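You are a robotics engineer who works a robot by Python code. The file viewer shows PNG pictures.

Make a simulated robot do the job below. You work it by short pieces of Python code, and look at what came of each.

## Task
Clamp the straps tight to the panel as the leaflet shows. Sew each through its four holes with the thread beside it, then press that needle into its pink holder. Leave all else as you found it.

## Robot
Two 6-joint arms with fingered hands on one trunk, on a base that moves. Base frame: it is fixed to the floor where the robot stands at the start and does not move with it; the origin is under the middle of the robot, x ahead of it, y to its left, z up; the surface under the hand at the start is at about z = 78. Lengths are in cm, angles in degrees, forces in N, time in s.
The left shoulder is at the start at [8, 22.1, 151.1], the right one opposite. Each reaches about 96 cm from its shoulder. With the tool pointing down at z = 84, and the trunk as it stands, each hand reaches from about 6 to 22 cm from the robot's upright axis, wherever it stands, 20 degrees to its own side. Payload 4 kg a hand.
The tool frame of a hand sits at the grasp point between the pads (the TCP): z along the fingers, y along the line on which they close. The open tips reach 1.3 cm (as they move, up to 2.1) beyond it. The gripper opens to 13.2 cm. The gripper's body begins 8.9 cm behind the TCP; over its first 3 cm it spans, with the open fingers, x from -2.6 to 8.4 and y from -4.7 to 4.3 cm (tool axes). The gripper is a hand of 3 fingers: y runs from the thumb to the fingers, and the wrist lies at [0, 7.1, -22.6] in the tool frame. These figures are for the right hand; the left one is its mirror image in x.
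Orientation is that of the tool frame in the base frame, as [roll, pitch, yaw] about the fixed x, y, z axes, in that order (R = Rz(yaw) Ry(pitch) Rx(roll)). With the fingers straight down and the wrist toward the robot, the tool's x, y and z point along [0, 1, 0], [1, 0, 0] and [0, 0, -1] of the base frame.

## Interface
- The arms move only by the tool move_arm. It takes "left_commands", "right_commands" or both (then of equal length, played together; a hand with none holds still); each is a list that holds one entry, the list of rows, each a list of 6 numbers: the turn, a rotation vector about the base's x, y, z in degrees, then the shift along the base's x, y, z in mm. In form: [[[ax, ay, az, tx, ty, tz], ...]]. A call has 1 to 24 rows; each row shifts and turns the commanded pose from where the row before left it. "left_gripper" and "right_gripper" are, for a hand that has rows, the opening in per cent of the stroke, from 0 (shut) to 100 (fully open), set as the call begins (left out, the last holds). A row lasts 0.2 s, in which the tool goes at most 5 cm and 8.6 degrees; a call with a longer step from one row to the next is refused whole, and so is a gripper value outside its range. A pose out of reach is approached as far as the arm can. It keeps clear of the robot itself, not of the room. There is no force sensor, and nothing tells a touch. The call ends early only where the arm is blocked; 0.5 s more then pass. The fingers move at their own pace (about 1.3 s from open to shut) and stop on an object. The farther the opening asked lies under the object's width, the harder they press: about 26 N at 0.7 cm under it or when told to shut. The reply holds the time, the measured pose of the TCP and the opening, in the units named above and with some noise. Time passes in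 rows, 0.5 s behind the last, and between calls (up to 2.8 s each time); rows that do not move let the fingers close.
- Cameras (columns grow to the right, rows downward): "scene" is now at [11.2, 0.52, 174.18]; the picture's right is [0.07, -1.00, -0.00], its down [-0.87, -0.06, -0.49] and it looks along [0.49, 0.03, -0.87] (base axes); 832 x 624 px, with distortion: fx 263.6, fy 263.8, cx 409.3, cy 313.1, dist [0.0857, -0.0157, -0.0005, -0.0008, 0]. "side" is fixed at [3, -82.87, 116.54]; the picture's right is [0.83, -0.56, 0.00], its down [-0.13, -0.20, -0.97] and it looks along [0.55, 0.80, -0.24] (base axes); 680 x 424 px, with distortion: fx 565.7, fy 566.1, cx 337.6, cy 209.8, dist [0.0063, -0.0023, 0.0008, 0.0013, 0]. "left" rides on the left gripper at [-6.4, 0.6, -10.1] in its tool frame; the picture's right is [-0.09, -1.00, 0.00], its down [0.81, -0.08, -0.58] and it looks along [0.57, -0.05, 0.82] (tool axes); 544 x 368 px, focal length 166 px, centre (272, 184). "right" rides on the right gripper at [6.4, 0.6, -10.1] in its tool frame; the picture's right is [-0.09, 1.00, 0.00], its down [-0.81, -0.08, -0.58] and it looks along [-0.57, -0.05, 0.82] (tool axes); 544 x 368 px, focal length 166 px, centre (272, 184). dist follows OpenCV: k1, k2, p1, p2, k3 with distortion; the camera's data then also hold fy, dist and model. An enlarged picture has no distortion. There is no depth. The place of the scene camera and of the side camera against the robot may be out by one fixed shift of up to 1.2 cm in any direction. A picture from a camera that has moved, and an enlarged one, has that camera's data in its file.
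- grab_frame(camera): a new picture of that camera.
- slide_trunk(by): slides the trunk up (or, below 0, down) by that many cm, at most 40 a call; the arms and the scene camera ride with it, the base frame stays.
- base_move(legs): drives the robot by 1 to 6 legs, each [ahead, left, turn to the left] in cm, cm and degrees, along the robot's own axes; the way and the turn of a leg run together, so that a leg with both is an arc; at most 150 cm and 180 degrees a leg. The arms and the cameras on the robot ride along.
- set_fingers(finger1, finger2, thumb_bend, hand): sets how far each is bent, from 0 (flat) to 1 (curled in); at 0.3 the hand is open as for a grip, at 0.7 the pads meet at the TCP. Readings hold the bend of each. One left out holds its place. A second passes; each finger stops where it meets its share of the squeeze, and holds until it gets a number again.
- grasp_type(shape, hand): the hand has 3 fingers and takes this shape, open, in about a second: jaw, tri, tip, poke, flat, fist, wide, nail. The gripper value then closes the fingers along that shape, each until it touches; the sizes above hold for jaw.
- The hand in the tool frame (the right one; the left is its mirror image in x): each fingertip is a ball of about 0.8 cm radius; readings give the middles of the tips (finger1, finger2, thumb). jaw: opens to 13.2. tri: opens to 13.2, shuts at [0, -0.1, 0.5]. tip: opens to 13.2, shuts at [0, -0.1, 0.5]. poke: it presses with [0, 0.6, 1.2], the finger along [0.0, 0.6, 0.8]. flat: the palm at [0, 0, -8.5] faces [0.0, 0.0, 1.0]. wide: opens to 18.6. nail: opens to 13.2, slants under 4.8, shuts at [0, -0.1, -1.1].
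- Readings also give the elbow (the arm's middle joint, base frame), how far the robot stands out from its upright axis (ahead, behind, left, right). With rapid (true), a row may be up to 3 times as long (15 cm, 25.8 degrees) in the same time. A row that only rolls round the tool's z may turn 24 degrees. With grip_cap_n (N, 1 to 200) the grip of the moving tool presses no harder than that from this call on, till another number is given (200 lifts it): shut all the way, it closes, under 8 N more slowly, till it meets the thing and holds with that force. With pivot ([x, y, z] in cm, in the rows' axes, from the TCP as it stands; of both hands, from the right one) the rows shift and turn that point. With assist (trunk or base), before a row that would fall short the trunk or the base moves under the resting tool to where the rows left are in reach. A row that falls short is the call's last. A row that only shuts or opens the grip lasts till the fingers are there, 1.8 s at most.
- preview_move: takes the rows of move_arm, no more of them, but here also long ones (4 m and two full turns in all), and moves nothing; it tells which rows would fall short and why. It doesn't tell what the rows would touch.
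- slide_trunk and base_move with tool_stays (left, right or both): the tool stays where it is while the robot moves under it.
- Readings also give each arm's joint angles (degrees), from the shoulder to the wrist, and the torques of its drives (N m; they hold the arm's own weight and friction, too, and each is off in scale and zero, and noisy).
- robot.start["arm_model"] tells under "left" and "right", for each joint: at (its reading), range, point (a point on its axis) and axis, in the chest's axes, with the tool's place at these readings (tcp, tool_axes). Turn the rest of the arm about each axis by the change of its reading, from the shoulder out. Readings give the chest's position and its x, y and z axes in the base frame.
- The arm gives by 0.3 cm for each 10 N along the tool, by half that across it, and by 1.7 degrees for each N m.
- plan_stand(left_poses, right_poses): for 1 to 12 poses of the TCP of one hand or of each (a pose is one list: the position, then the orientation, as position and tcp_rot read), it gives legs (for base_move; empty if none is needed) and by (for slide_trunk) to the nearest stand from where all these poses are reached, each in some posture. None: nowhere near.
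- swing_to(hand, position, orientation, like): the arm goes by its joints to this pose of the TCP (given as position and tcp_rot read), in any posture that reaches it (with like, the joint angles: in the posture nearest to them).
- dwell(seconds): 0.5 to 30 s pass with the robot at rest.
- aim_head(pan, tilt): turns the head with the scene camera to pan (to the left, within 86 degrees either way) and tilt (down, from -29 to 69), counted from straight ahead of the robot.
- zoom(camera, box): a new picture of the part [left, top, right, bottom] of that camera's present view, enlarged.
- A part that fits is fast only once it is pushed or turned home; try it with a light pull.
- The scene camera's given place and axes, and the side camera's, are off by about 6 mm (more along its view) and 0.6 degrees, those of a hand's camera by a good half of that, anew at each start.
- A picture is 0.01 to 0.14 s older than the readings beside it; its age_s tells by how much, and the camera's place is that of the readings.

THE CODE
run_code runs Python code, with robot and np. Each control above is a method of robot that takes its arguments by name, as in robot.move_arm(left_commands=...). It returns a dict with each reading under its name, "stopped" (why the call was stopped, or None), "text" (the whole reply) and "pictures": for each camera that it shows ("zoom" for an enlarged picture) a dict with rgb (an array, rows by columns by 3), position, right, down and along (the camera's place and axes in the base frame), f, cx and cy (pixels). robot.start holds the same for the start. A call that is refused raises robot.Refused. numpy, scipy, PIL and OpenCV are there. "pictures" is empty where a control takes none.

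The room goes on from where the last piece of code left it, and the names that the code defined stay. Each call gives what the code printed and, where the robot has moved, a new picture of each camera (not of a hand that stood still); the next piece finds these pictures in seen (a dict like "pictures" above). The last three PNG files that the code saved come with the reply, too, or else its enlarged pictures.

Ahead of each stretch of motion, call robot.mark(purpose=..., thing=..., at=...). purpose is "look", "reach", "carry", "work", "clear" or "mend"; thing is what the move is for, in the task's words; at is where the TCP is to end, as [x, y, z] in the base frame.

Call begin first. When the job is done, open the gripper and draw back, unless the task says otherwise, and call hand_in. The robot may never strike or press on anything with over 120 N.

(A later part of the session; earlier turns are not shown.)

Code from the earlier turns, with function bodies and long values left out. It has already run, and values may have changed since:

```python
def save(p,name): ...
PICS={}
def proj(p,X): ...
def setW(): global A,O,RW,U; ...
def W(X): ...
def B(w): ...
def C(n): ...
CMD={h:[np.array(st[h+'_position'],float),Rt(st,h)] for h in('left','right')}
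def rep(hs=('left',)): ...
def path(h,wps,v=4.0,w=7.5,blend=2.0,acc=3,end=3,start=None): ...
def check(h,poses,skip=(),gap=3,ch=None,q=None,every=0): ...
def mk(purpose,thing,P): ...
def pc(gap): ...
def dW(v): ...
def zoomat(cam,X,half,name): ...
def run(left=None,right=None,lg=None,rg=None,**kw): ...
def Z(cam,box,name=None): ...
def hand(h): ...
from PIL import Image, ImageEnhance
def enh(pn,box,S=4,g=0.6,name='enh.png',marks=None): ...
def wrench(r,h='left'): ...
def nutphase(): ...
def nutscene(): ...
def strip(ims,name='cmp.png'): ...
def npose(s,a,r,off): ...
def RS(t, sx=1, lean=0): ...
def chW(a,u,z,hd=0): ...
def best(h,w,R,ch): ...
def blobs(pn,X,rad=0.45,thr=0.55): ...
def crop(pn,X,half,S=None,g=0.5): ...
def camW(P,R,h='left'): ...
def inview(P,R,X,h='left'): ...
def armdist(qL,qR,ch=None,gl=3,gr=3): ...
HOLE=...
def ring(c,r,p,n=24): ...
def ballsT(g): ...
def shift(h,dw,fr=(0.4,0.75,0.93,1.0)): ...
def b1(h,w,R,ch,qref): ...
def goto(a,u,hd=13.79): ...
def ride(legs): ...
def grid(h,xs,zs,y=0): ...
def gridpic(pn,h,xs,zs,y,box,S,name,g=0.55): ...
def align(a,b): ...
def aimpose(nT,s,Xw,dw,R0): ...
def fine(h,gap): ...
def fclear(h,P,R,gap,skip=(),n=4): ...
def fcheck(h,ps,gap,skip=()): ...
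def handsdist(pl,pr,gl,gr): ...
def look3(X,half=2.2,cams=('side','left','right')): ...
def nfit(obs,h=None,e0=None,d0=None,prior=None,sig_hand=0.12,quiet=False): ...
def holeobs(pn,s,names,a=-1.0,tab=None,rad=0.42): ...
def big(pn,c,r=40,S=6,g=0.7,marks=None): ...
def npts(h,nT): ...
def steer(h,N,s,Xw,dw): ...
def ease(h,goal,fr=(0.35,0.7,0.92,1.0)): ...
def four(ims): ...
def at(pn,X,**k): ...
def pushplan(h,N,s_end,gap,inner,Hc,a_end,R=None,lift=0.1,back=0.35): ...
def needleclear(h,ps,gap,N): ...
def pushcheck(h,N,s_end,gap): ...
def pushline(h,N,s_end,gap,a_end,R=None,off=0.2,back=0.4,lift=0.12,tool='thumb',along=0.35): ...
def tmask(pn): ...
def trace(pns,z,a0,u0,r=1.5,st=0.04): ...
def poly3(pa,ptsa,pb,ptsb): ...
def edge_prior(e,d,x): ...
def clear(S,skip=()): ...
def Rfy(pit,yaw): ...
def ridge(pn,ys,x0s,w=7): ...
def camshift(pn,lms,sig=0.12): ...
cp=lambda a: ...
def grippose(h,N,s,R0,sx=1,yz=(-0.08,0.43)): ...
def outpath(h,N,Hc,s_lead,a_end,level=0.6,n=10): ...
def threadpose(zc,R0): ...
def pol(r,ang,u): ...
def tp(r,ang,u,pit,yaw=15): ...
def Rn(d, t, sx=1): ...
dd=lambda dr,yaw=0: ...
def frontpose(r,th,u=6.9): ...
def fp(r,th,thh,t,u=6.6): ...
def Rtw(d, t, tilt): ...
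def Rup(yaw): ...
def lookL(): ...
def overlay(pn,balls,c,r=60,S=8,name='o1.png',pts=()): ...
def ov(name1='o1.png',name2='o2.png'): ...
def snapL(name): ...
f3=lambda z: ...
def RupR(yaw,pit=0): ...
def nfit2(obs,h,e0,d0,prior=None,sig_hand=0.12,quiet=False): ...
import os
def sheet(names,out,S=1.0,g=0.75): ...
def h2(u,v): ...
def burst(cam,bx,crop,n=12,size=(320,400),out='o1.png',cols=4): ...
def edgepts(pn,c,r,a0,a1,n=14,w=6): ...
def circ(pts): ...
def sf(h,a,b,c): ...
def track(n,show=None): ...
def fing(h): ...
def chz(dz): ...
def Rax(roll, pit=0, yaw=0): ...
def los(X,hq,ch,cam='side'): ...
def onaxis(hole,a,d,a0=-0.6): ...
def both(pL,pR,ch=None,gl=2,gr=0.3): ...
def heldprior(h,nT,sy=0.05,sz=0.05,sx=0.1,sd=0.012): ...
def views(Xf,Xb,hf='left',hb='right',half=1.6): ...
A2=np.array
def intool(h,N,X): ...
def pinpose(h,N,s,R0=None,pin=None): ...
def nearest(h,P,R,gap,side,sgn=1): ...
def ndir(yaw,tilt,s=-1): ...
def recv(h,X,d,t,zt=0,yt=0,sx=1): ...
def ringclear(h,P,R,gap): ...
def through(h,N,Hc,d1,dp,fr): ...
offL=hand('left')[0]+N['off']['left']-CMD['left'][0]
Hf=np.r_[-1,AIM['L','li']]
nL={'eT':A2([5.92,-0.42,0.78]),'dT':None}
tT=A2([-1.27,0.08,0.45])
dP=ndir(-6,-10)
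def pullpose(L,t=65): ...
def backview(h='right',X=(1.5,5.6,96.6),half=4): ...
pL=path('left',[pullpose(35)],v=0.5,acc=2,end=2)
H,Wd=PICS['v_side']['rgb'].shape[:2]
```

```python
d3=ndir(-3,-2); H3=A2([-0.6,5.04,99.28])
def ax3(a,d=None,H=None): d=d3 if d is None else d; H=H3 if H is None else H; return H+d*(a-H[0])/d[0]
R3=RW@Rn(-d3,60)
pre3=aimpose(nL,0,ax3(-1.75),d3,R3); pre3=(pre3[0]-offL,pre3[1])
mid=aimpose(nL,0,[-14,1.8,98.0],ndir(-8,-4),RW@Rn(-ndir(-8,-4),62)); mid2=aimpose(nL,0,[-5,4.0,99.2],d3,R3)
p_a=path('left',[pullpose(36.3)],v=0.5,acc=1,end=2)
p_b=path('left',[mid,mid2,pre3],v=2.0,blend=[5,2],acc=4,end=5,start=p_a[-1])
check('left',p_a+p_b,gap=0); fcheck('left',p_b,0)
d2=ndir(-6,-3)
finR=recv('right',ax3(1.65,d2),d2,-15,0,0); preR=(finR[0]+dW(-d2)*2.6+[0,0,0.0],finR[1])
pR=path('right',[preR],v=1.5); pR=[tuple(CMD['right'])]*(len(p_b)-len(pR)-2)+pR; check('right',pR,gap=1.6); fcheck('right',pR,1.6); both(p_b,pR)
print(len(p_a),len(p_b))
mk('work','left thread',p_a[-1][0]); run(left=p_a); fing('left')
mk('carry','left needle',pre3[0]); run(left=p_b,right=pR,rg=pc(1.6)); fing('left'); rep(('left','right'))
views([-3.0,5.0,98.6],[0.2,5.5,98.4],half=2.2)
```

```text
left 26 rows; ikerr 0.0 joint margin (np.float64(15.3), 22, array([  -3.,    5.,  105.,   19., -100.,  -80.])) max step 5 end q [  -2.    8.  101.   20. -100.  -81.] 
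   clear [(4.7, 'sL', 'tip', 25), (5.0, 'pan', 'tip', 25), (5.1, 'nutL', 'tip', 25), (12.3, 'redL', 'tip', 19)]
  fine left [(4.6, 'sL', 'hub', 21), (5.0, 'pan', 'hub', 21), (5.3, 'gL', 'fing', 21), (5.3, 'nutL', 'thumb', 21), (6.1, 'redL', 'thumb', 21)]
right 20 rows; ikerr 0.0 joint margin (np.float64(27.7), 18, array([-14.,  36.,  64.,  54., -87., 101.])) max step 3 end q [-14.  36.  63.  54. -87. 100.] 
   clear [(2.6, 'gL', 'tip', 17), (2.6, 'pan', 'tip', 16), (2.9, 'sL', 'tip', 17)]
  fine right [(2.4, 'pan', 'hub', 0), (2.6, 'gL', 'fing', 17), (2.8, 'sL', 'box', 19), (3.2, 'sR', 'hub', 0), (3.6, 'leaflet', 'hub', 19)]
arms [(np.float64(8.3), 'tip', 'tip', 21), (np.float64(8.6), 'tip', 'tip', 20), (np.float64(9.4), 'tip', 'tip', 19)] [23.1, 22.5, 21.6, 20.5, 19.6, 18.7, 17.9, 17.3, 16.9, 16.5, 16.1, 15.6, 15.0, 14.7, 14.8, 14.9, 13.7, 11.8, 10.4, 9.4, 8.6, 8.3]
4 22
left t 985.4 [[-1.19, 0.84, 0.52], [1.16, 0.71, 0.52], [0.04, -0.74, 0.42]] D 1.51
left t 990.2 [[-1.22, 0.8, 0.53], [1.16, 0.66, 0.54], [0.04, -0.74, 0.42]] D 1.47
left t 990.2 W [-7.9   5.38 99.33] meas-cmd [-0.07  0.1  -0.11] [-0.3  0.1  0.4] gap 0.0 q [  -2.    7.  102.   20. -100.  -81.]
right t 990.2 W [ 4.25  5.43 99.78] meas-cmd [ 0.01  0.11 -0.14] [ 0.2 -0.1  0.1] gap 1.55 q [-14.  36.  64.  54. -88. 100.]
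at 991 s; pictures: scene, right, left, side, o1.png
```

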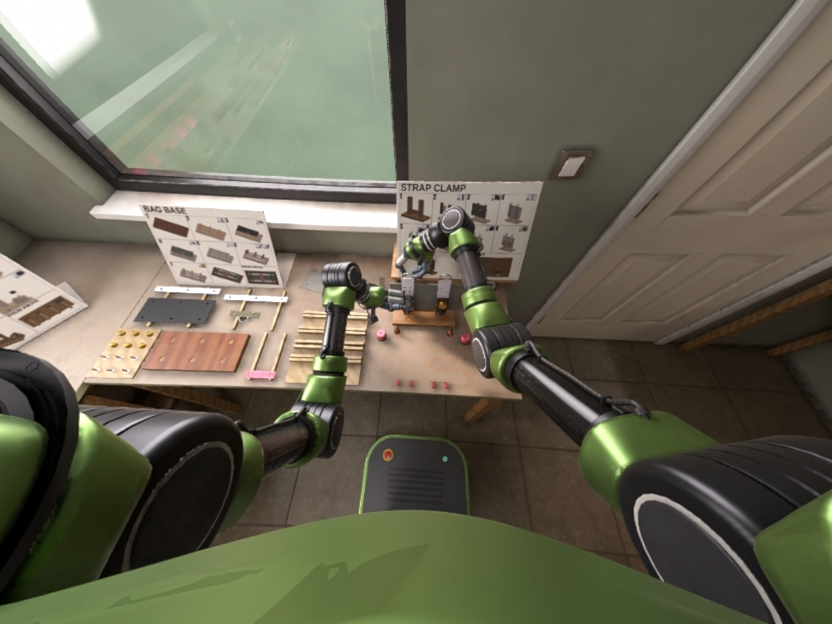

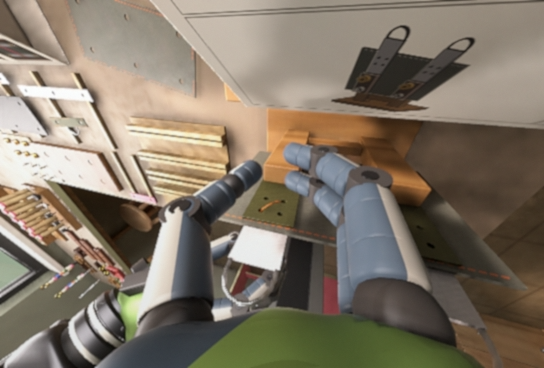

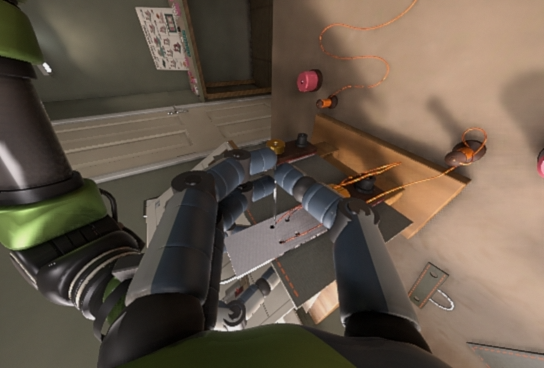

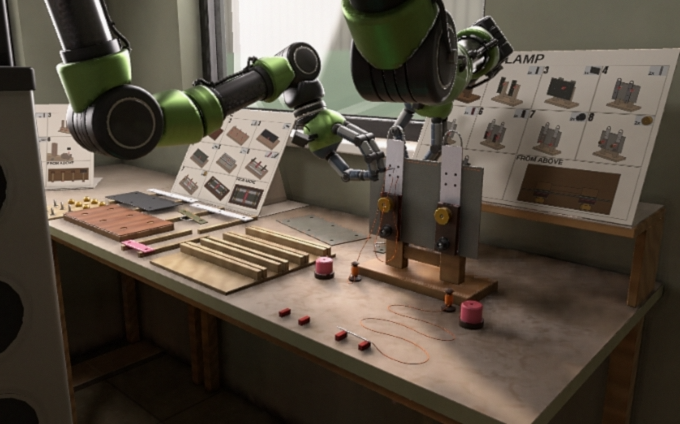

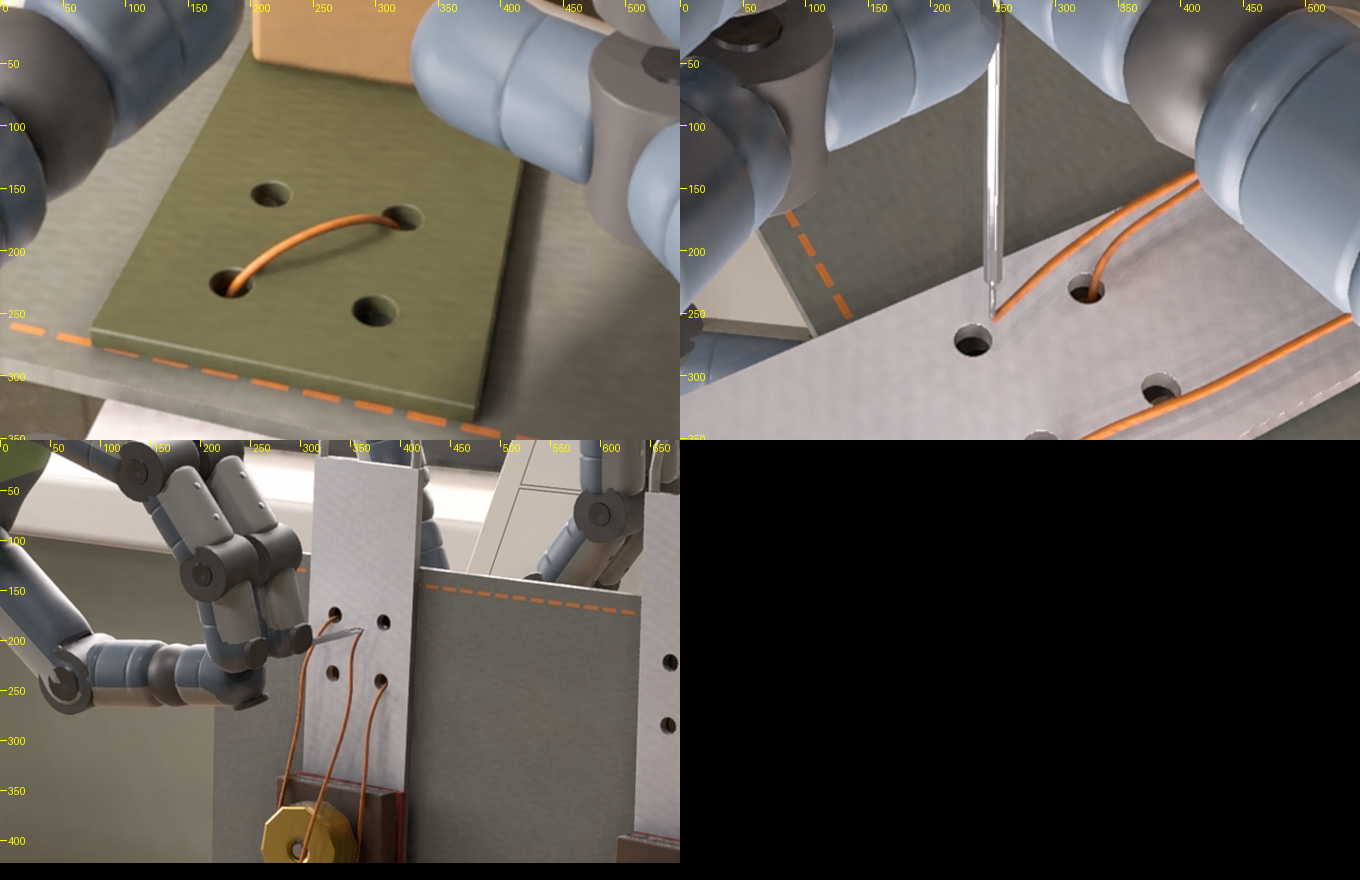

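```python
four([big('v_left',(243,250),r=40,S=6,g=0.8),big('v_side',(365,188),r=30,S=8,g=0.7),big('v_side',(330,196),r=30,S=8,g=0.7),big('v_left',(250,60),r=40,S=6,g=0.8)])
Z('side',[335,150,455,290],'v_s2'); os.remove('v_s2.png'); H,Wd=PICS['v_s2']['rgb'].shape[:2]; enh('v_s2',[0,0,Wd,H],2,g=0.7,name='o2.png')
```

```text
at 991 s; pictures: o1.png, o2.png
```

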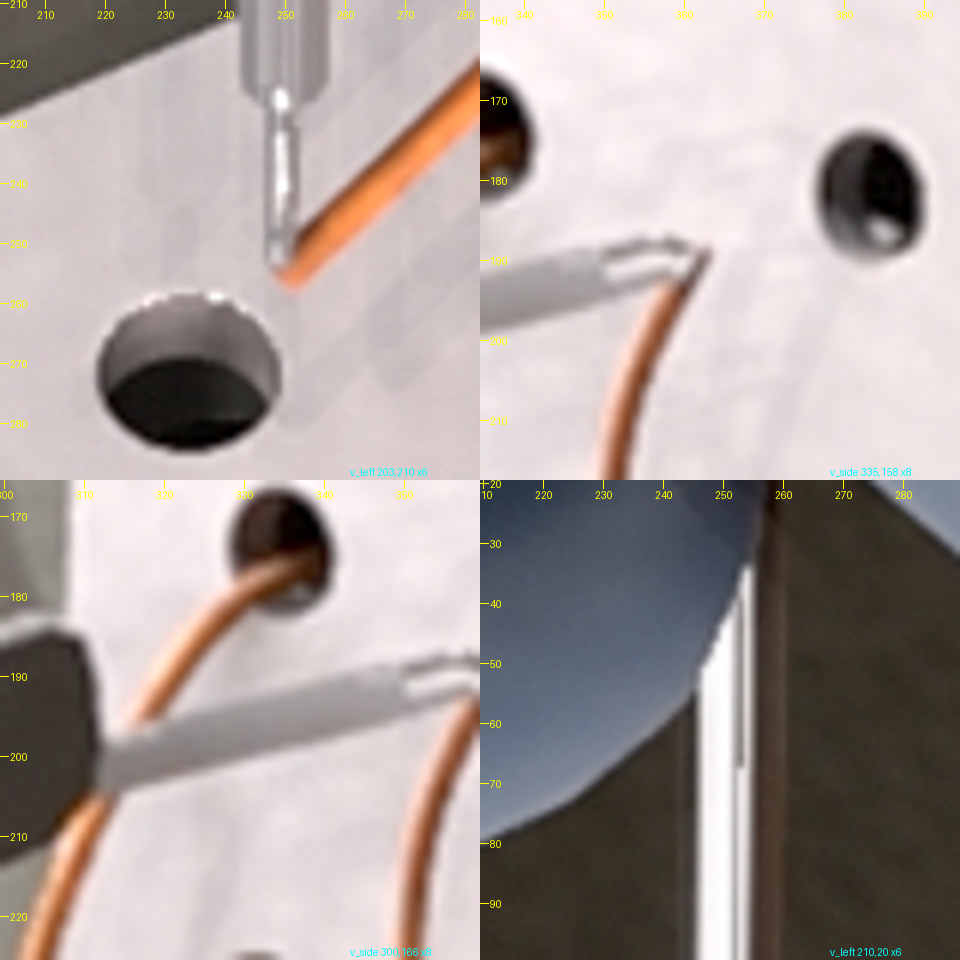

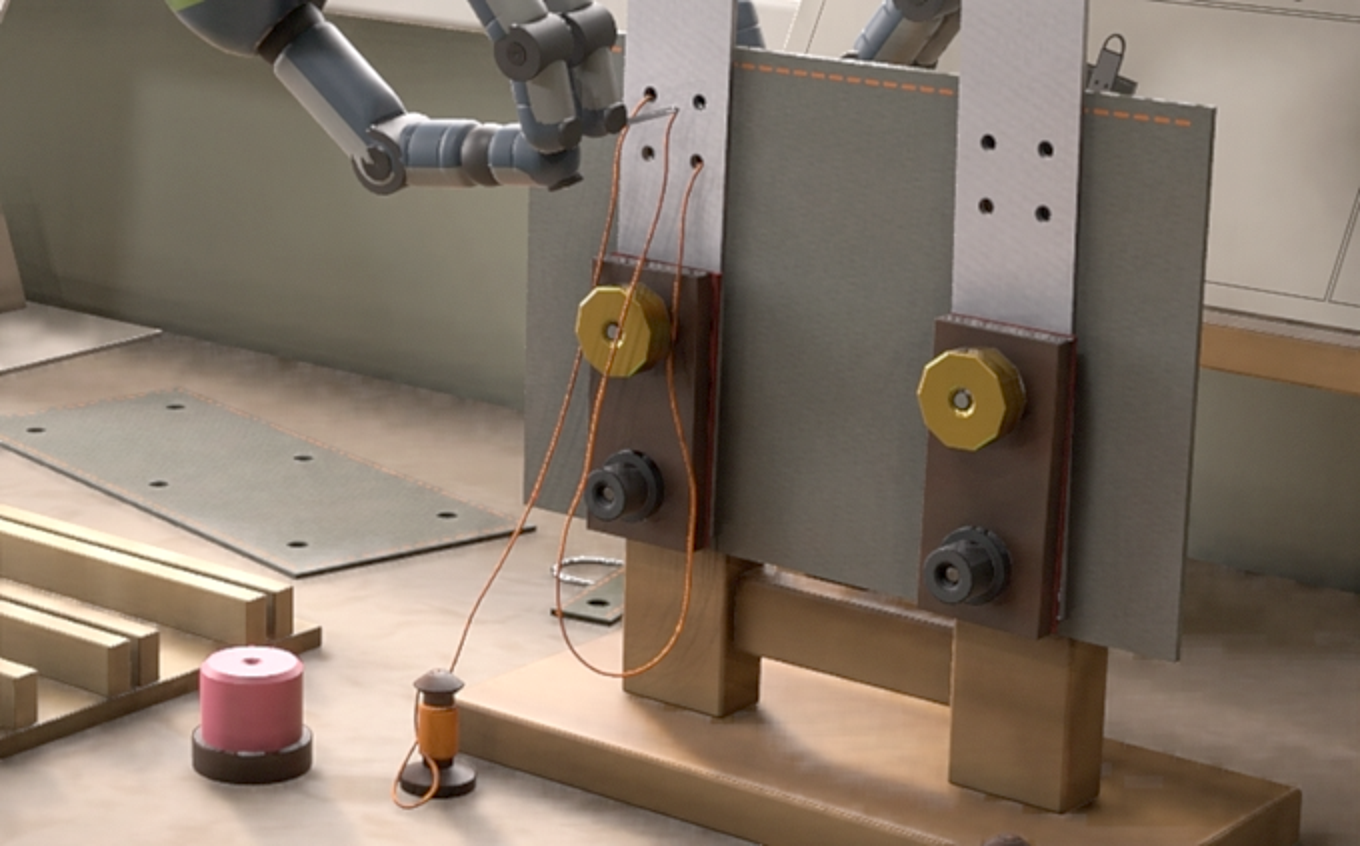

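```python
ob=[('v_left','eye',A2((249.5,254)),0.8),('v_left','sh',A2((250,222)),0.8),('v_left','on',A2((251.7,80)),0.6),('v_left',np.r_[-1,HOLE['L','ui']],A2((234,271)),0.5),
    ('v_side','eye',A2((362,189.3)),0.6),('v_side','sh',A2((350.3,192)),0.6),('v_side','on',A2((314,201)),0.5),('v_side',np.r_[-1,HOLE['L','ui']],A2((383.3,182)),0.4),('v_side',np.r_[-1,HOLE['L','uo']],A2((334.7,174.5)),0.5)]
ob+=holeobs('v_side','L',['lo'])+[('v_left',np.r_[-1,HOLE['L','li']],A2((324.5,230.3)),1.0)]
e0,d0=npts('left',nL)
def gripprior(h,s0,sig=0.08,y=None):
    P,R=hand(h); k=5 if h=='left' else 8
    def pr(e,d,x):
        m=R.T@(e+s0*d-P-x[k:k+3]); return [m[0]/0.15,(m[2]-0.48)/sig]
    return pr
N=nfit2(ob,['left'],e0,d0,prior=gripprior('left',5.93))
nL={'eT':N['eT'],'dT':N['dT']}
for a in(-1,-0.6,-0.2): s=(a-W(N['e'])[0])/(N['d']@A); print(a,W(N['e']+s*N['d']))
```

```text
eye [-1.68  5.16 99.09] tip [-8.86  4.68 99.07] dir [-0.998, -0.067, -0.003] 
  offs L [ 0.11 -0.1  -0.02] R [ 0. -0.  0.] 
  res [ 0.2 -0.3 -0.   0.3  0.2  0.3  0.2  2.  -0.7 -2.3  0.7  0.2 -0.8  0.6  0.7 -0.7  0.5 -0.4 -0.4 -0.4  0.6  0.7]
   left tool: eye [ 5.98 -0.55  0.85] tip [-1.18  0.17  0.47] | at x=-1.2,0,1.2 (y,z): [[0.17, 0.47], [0.05, 0.53], [-0.07, 0.59]] s0 6.01 sd [0.06 0.02 0.06]
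-1 [-1.    5.21 99.09]
-0.6 [-0.6   5.24 99.09]
-0.2 [-0.2   5.26 99.09]
at 991 s; pictures: none, as the robot has not moved
```

```python
dN=RW.T@N['d']; g=steer('left',N,0,ax3(-1.1,dN),None); P0,R0=CMD['left']; dv=g[0]-P0; da=A*(dv@A)
mk('work','left needle',g[0]); run(left=[(P0+(dv-da)*k+da*f,R0) for k,f in((0.7,0.3),(1,0.7),(1,1))]); fing('left'); rep(('left',))
views([-2.0,5.2,98.8],[0.2,5.5,98.4],half=1.6)
four([at('v_left',B([-1,5,99.23]),r=40,S=6,g=0.8),at('v_side',B([-1.5,5,99.23]),r=30,S=8,g=0.7)]); Image.open('o1.png').crop((0,0,960,480)).save('o1.png')
print(proj(C('v_left'),B(np.r_[-1,HOLE['L','ui']])))
```

```text
left t 991.9 [[-1.22, 0.8, 0.53], [1.16, 0.66, 0.54], [0.04, -0.74, 0.42]] D 1.47
left t 991.9 W [-7.24  4.93 99.54] meas-cmd [ 0.02 -0.2  -0.08] [-0.3  0.1  0.5] gap 0.0 q [  -2.    8.  101.   20. -100.  -80.]
[237.42 219.76]
at 992 s; pictures: scene, left, side, o1.png
```

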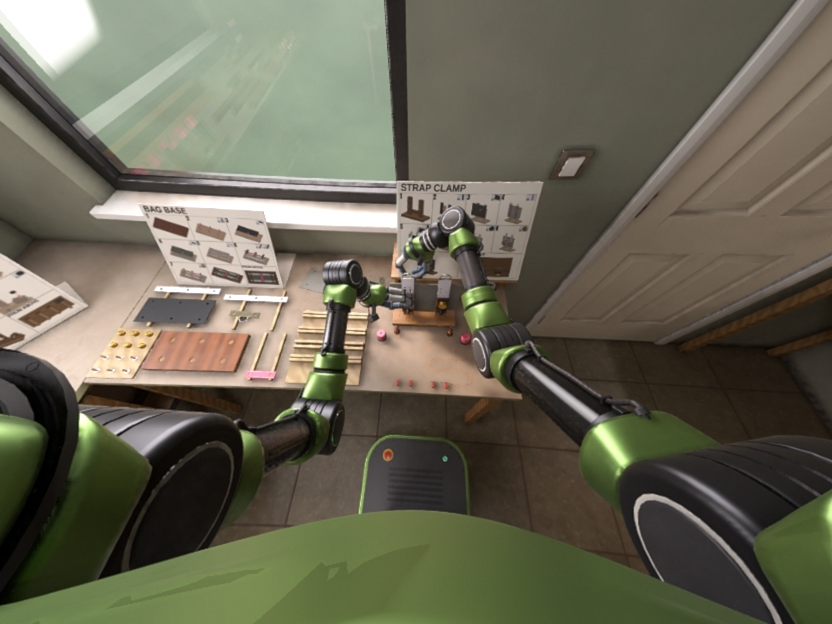

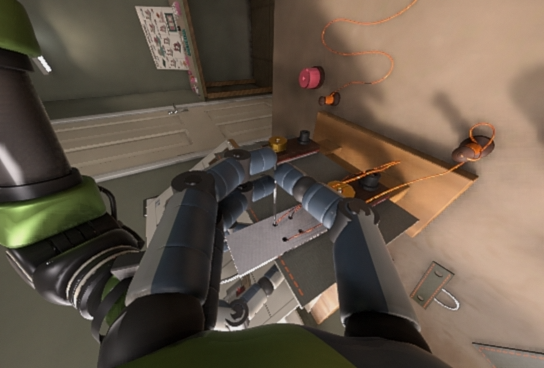

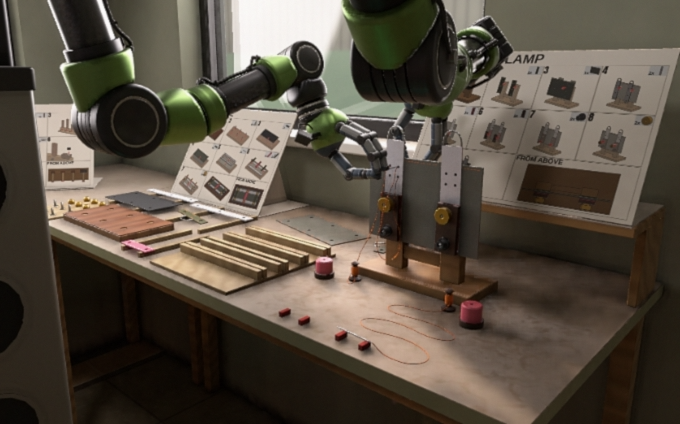

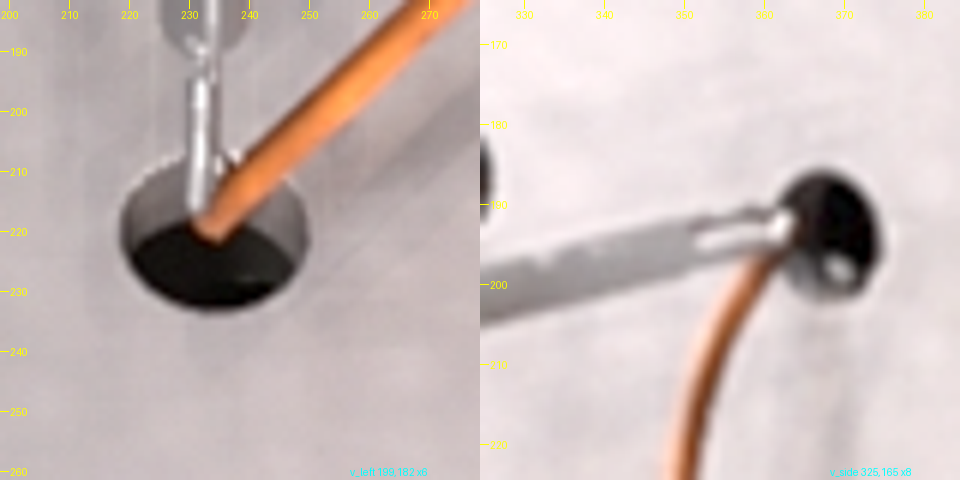

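```python
ob=[('v_left','eye',A2((232,218.5)),0.8),('v_left','sh',A2((232.3,186)),0.8),('v_left',np.r_[-1,HOLE['L','ui']],A2((234.2,220)),0.5),
    ('v_side','eye',A2((363.5,192.3)),0.7),('v_side','sh',A2((351.3,194.8)),0.6),('v_side','on',A2((326,200.8)),0.5),('v_side',np.r_[-1,HOLE['L','ui']],A2((368,194)),0.4)]
e0,d0=npts('left',nL)
N=nfit2(ob,['left'],e0,d0,prior=heldprior('left',nL,sx=0.03,sy=0.03,sz=0.05))
for a in(-1,-0.6,-0.2): s=(a-W(N['e'])[0])/(N['d']@A); print(a,W(N['e']+s*N['d']))
```

```text
eye [-1.14  4.97 99.3 ] tip [-8.32  4.45 99.31] dir [-0.997, -0.073, 0.001] 
  offs L [ 0.01  0.01 -0.05] R [-0.  0. -0.] 
  res [-0.  -0.5 -0.3  0.7  0.4 -0.2  1.2 -0.6 -1.6  0.7  0.6 -0.  -0.5  0.3  0.7 -0.3  0.   0.5  0.2]
   left tool: eye [ 5.98 -0.54  0.82] tip [-1.17  0.21  0.46] | at x=-1.2,0,1.2 (y,z): [[0.22, 0.46], [0.09, 0.52], [-0.04, 0.58]] s0 6.02 sd [0.03 0.04 0.05]
-1 [-1.    4.98 99.3 ]
-0.6 [-0.6   5.01 99.3 ]
-0.2 [-0.2   5.04 99.3 ]
at 992 s; pictures: none, as the robot has not moved
```

```python
P0,R0=CMD['left']; cor_=dW([0,0.035,-0.01]); dv=-N['d']*1.7
run(left=[(P0+cor_+dv*f,R0) for f in(0.08,0.22,0.38,0.55,0.72,0.88,1.0)]); fing('left'); rep(('left',))
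views([-2.0,5.2,98.8],[0.2,5.3,98.9],half=1.6)
```

```text
left t 993.9 [[-1.17, 0.56, 0.31], [1.15, 0.46, 0.36], [-0.05, -0.46, 0.24]] D 0.97
left t 993.9 W [-5.57  5.15 99.58] meas-cmd [-0.01 -0.14 -0.03] [-0.3  0.   0.3] gap 0.0 q [ -2.  11.  98.  20. -99. -81.]
at 995 s; pictures: scene, left, side, o1.png
```

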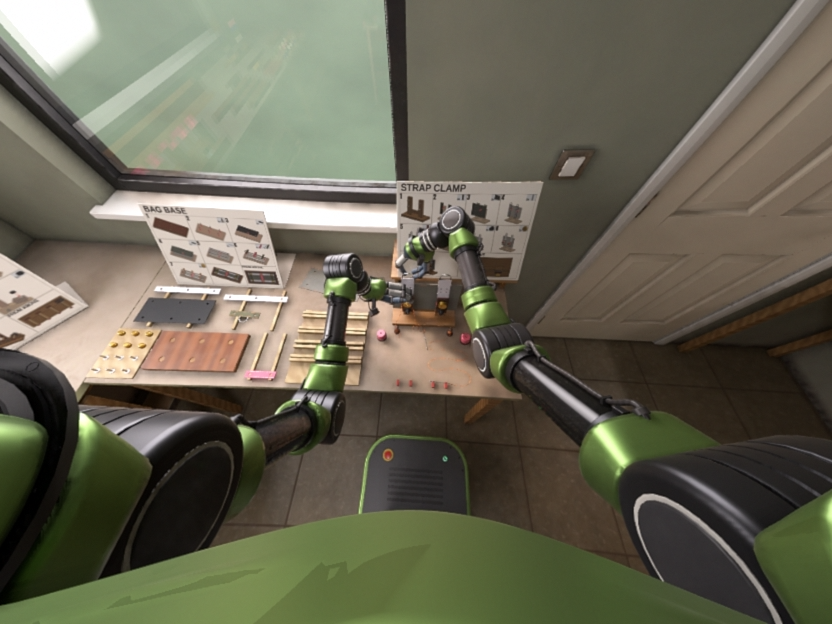

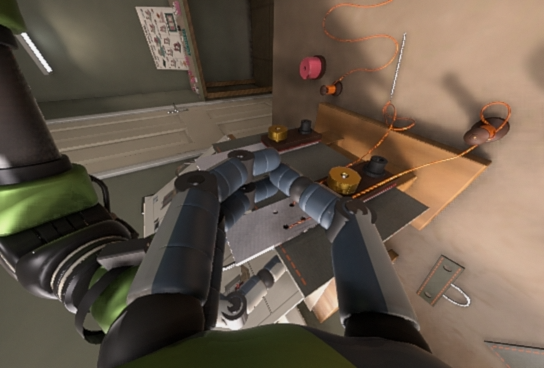

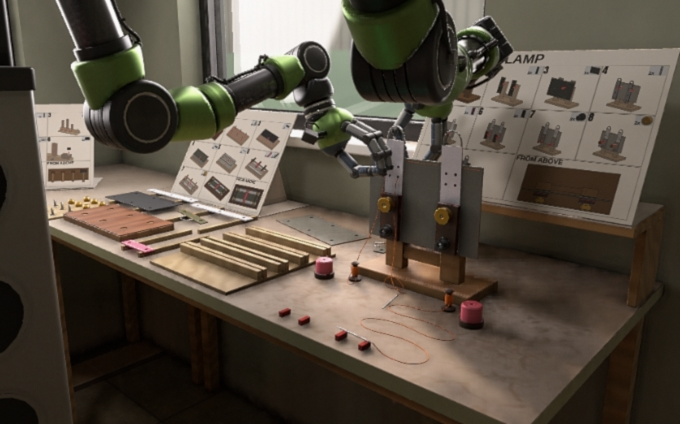

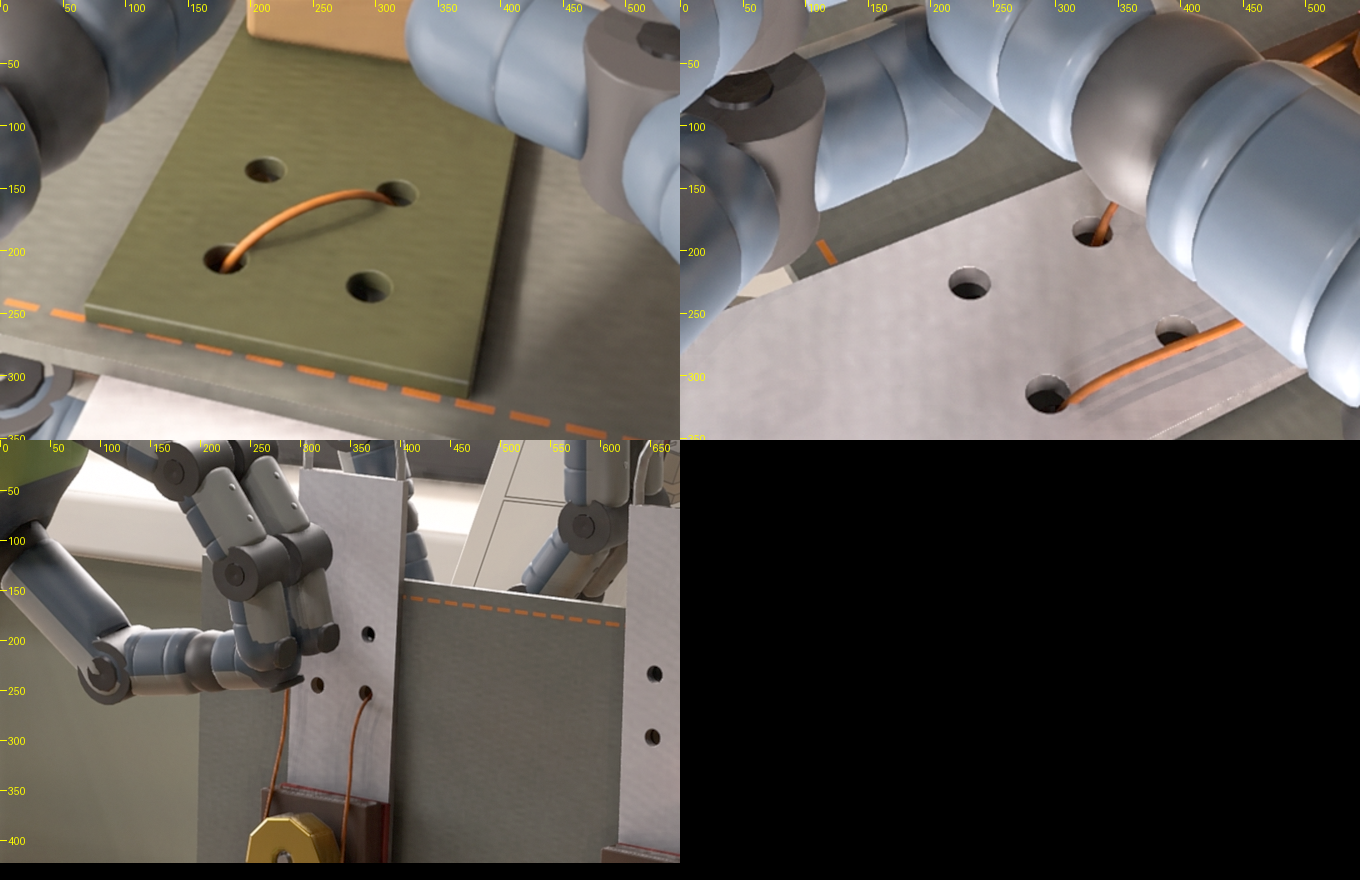

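```python
Z('side',[335,165,505,345],'v_s2'); Z('scene',[385,290,485,390],'v_scene'); Z('left',[310,10,470,190],'v_l2')
for i,n in enumerate(('v_s2','v_scene','v_l2')):
    os.remove(n+'.png'); H,Wd=PICS[n]['rgb'].shape[:2]; enh(n,[0,0,Wd,H],2 if Wd<700 else 1,g=0.75,name=f'o{i+1}.png')
```

```text
at 999 s; pictures: o1.png, o2.png, o3.png
```

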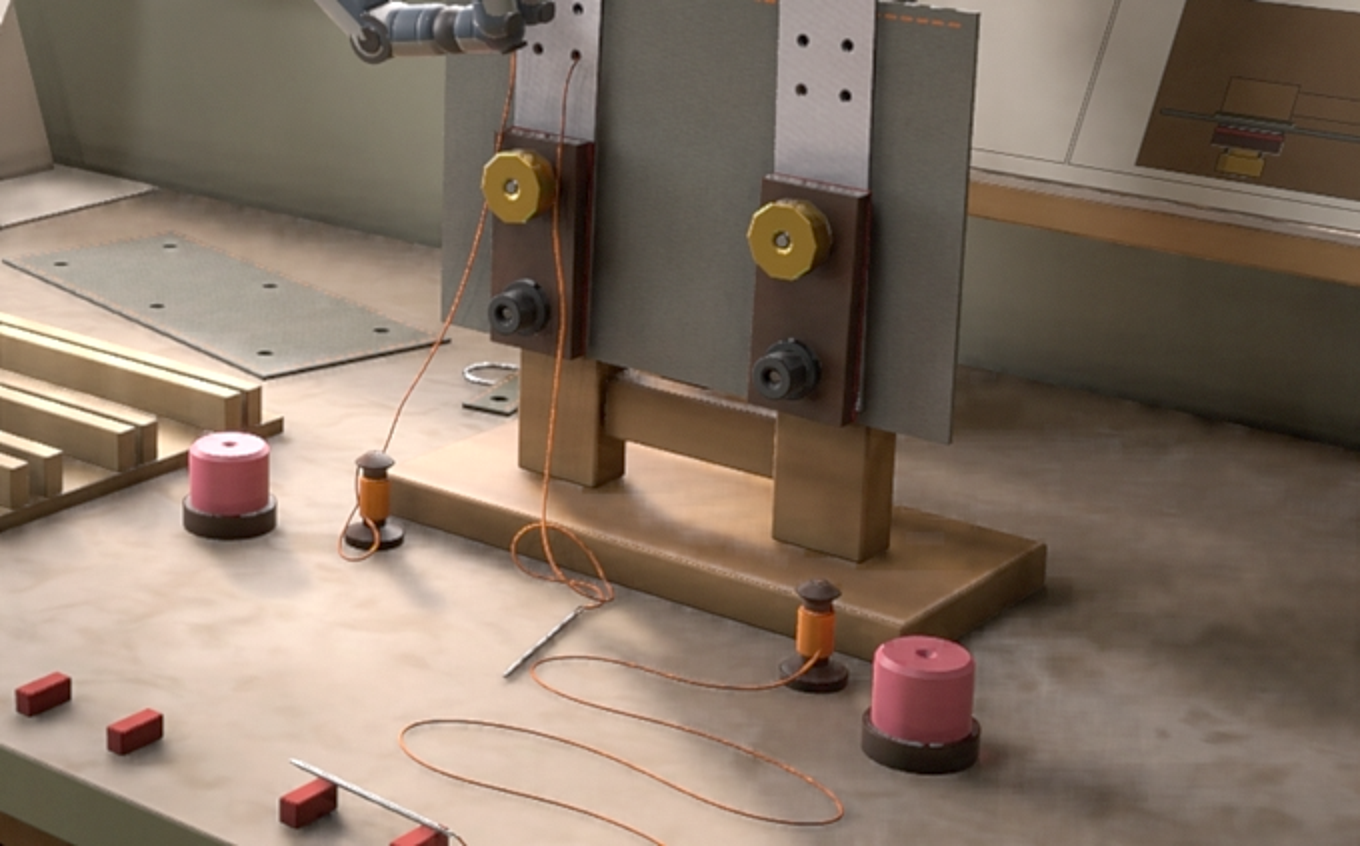

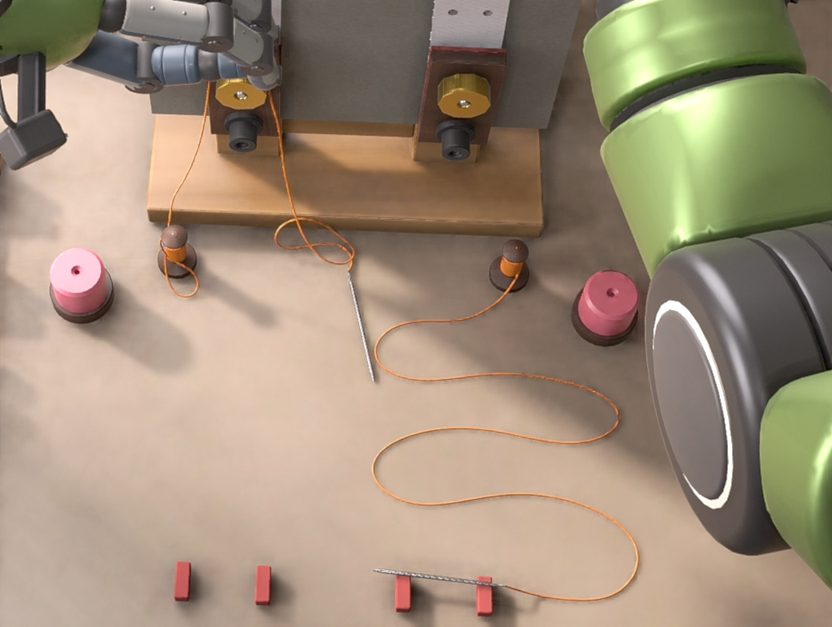

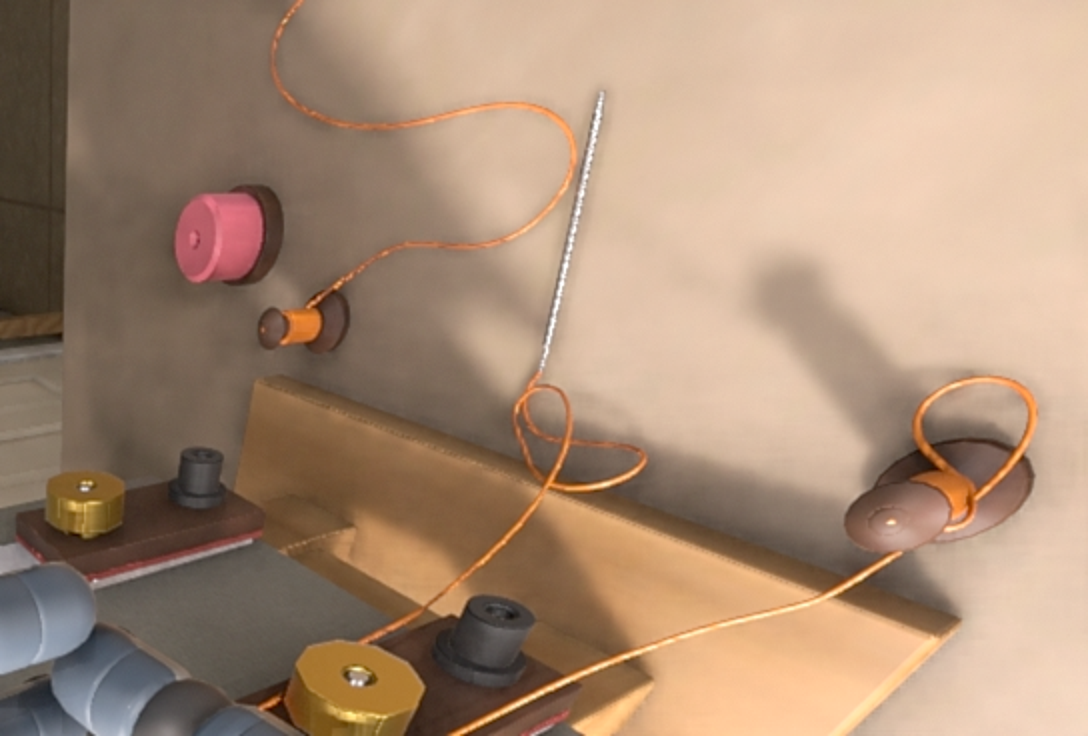

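```python
rep(('left','right'))
zoomat('scene',B([-10,1,82]),13,'a_scene')
zoomat('side',B([-8,2,86]),14,'a_side')
p=robot.grab_frame(camera='scene')['pictures']['scene']; save(p,'a_full.png')
```

```text
left t 993.9 W [-5.57  5.15 99.58] meas-cmd [-0.01 -0.14 -0.03] [-0.3  0.   0.3] gap 0.0 q [ -2.  11.  98.  20. -99. -81.]
right t 993.9 W [ 4.19  5.42 99.8 ] meas-cmd [-0.04  0.1  -0.12] [ 0.2 -0.1  0.1] gap 1.55 q [-14.  36.  65.  54. -88. 100.]
at 1003 s; pictures: a_scene.png, a_side.png, a_full.png
```

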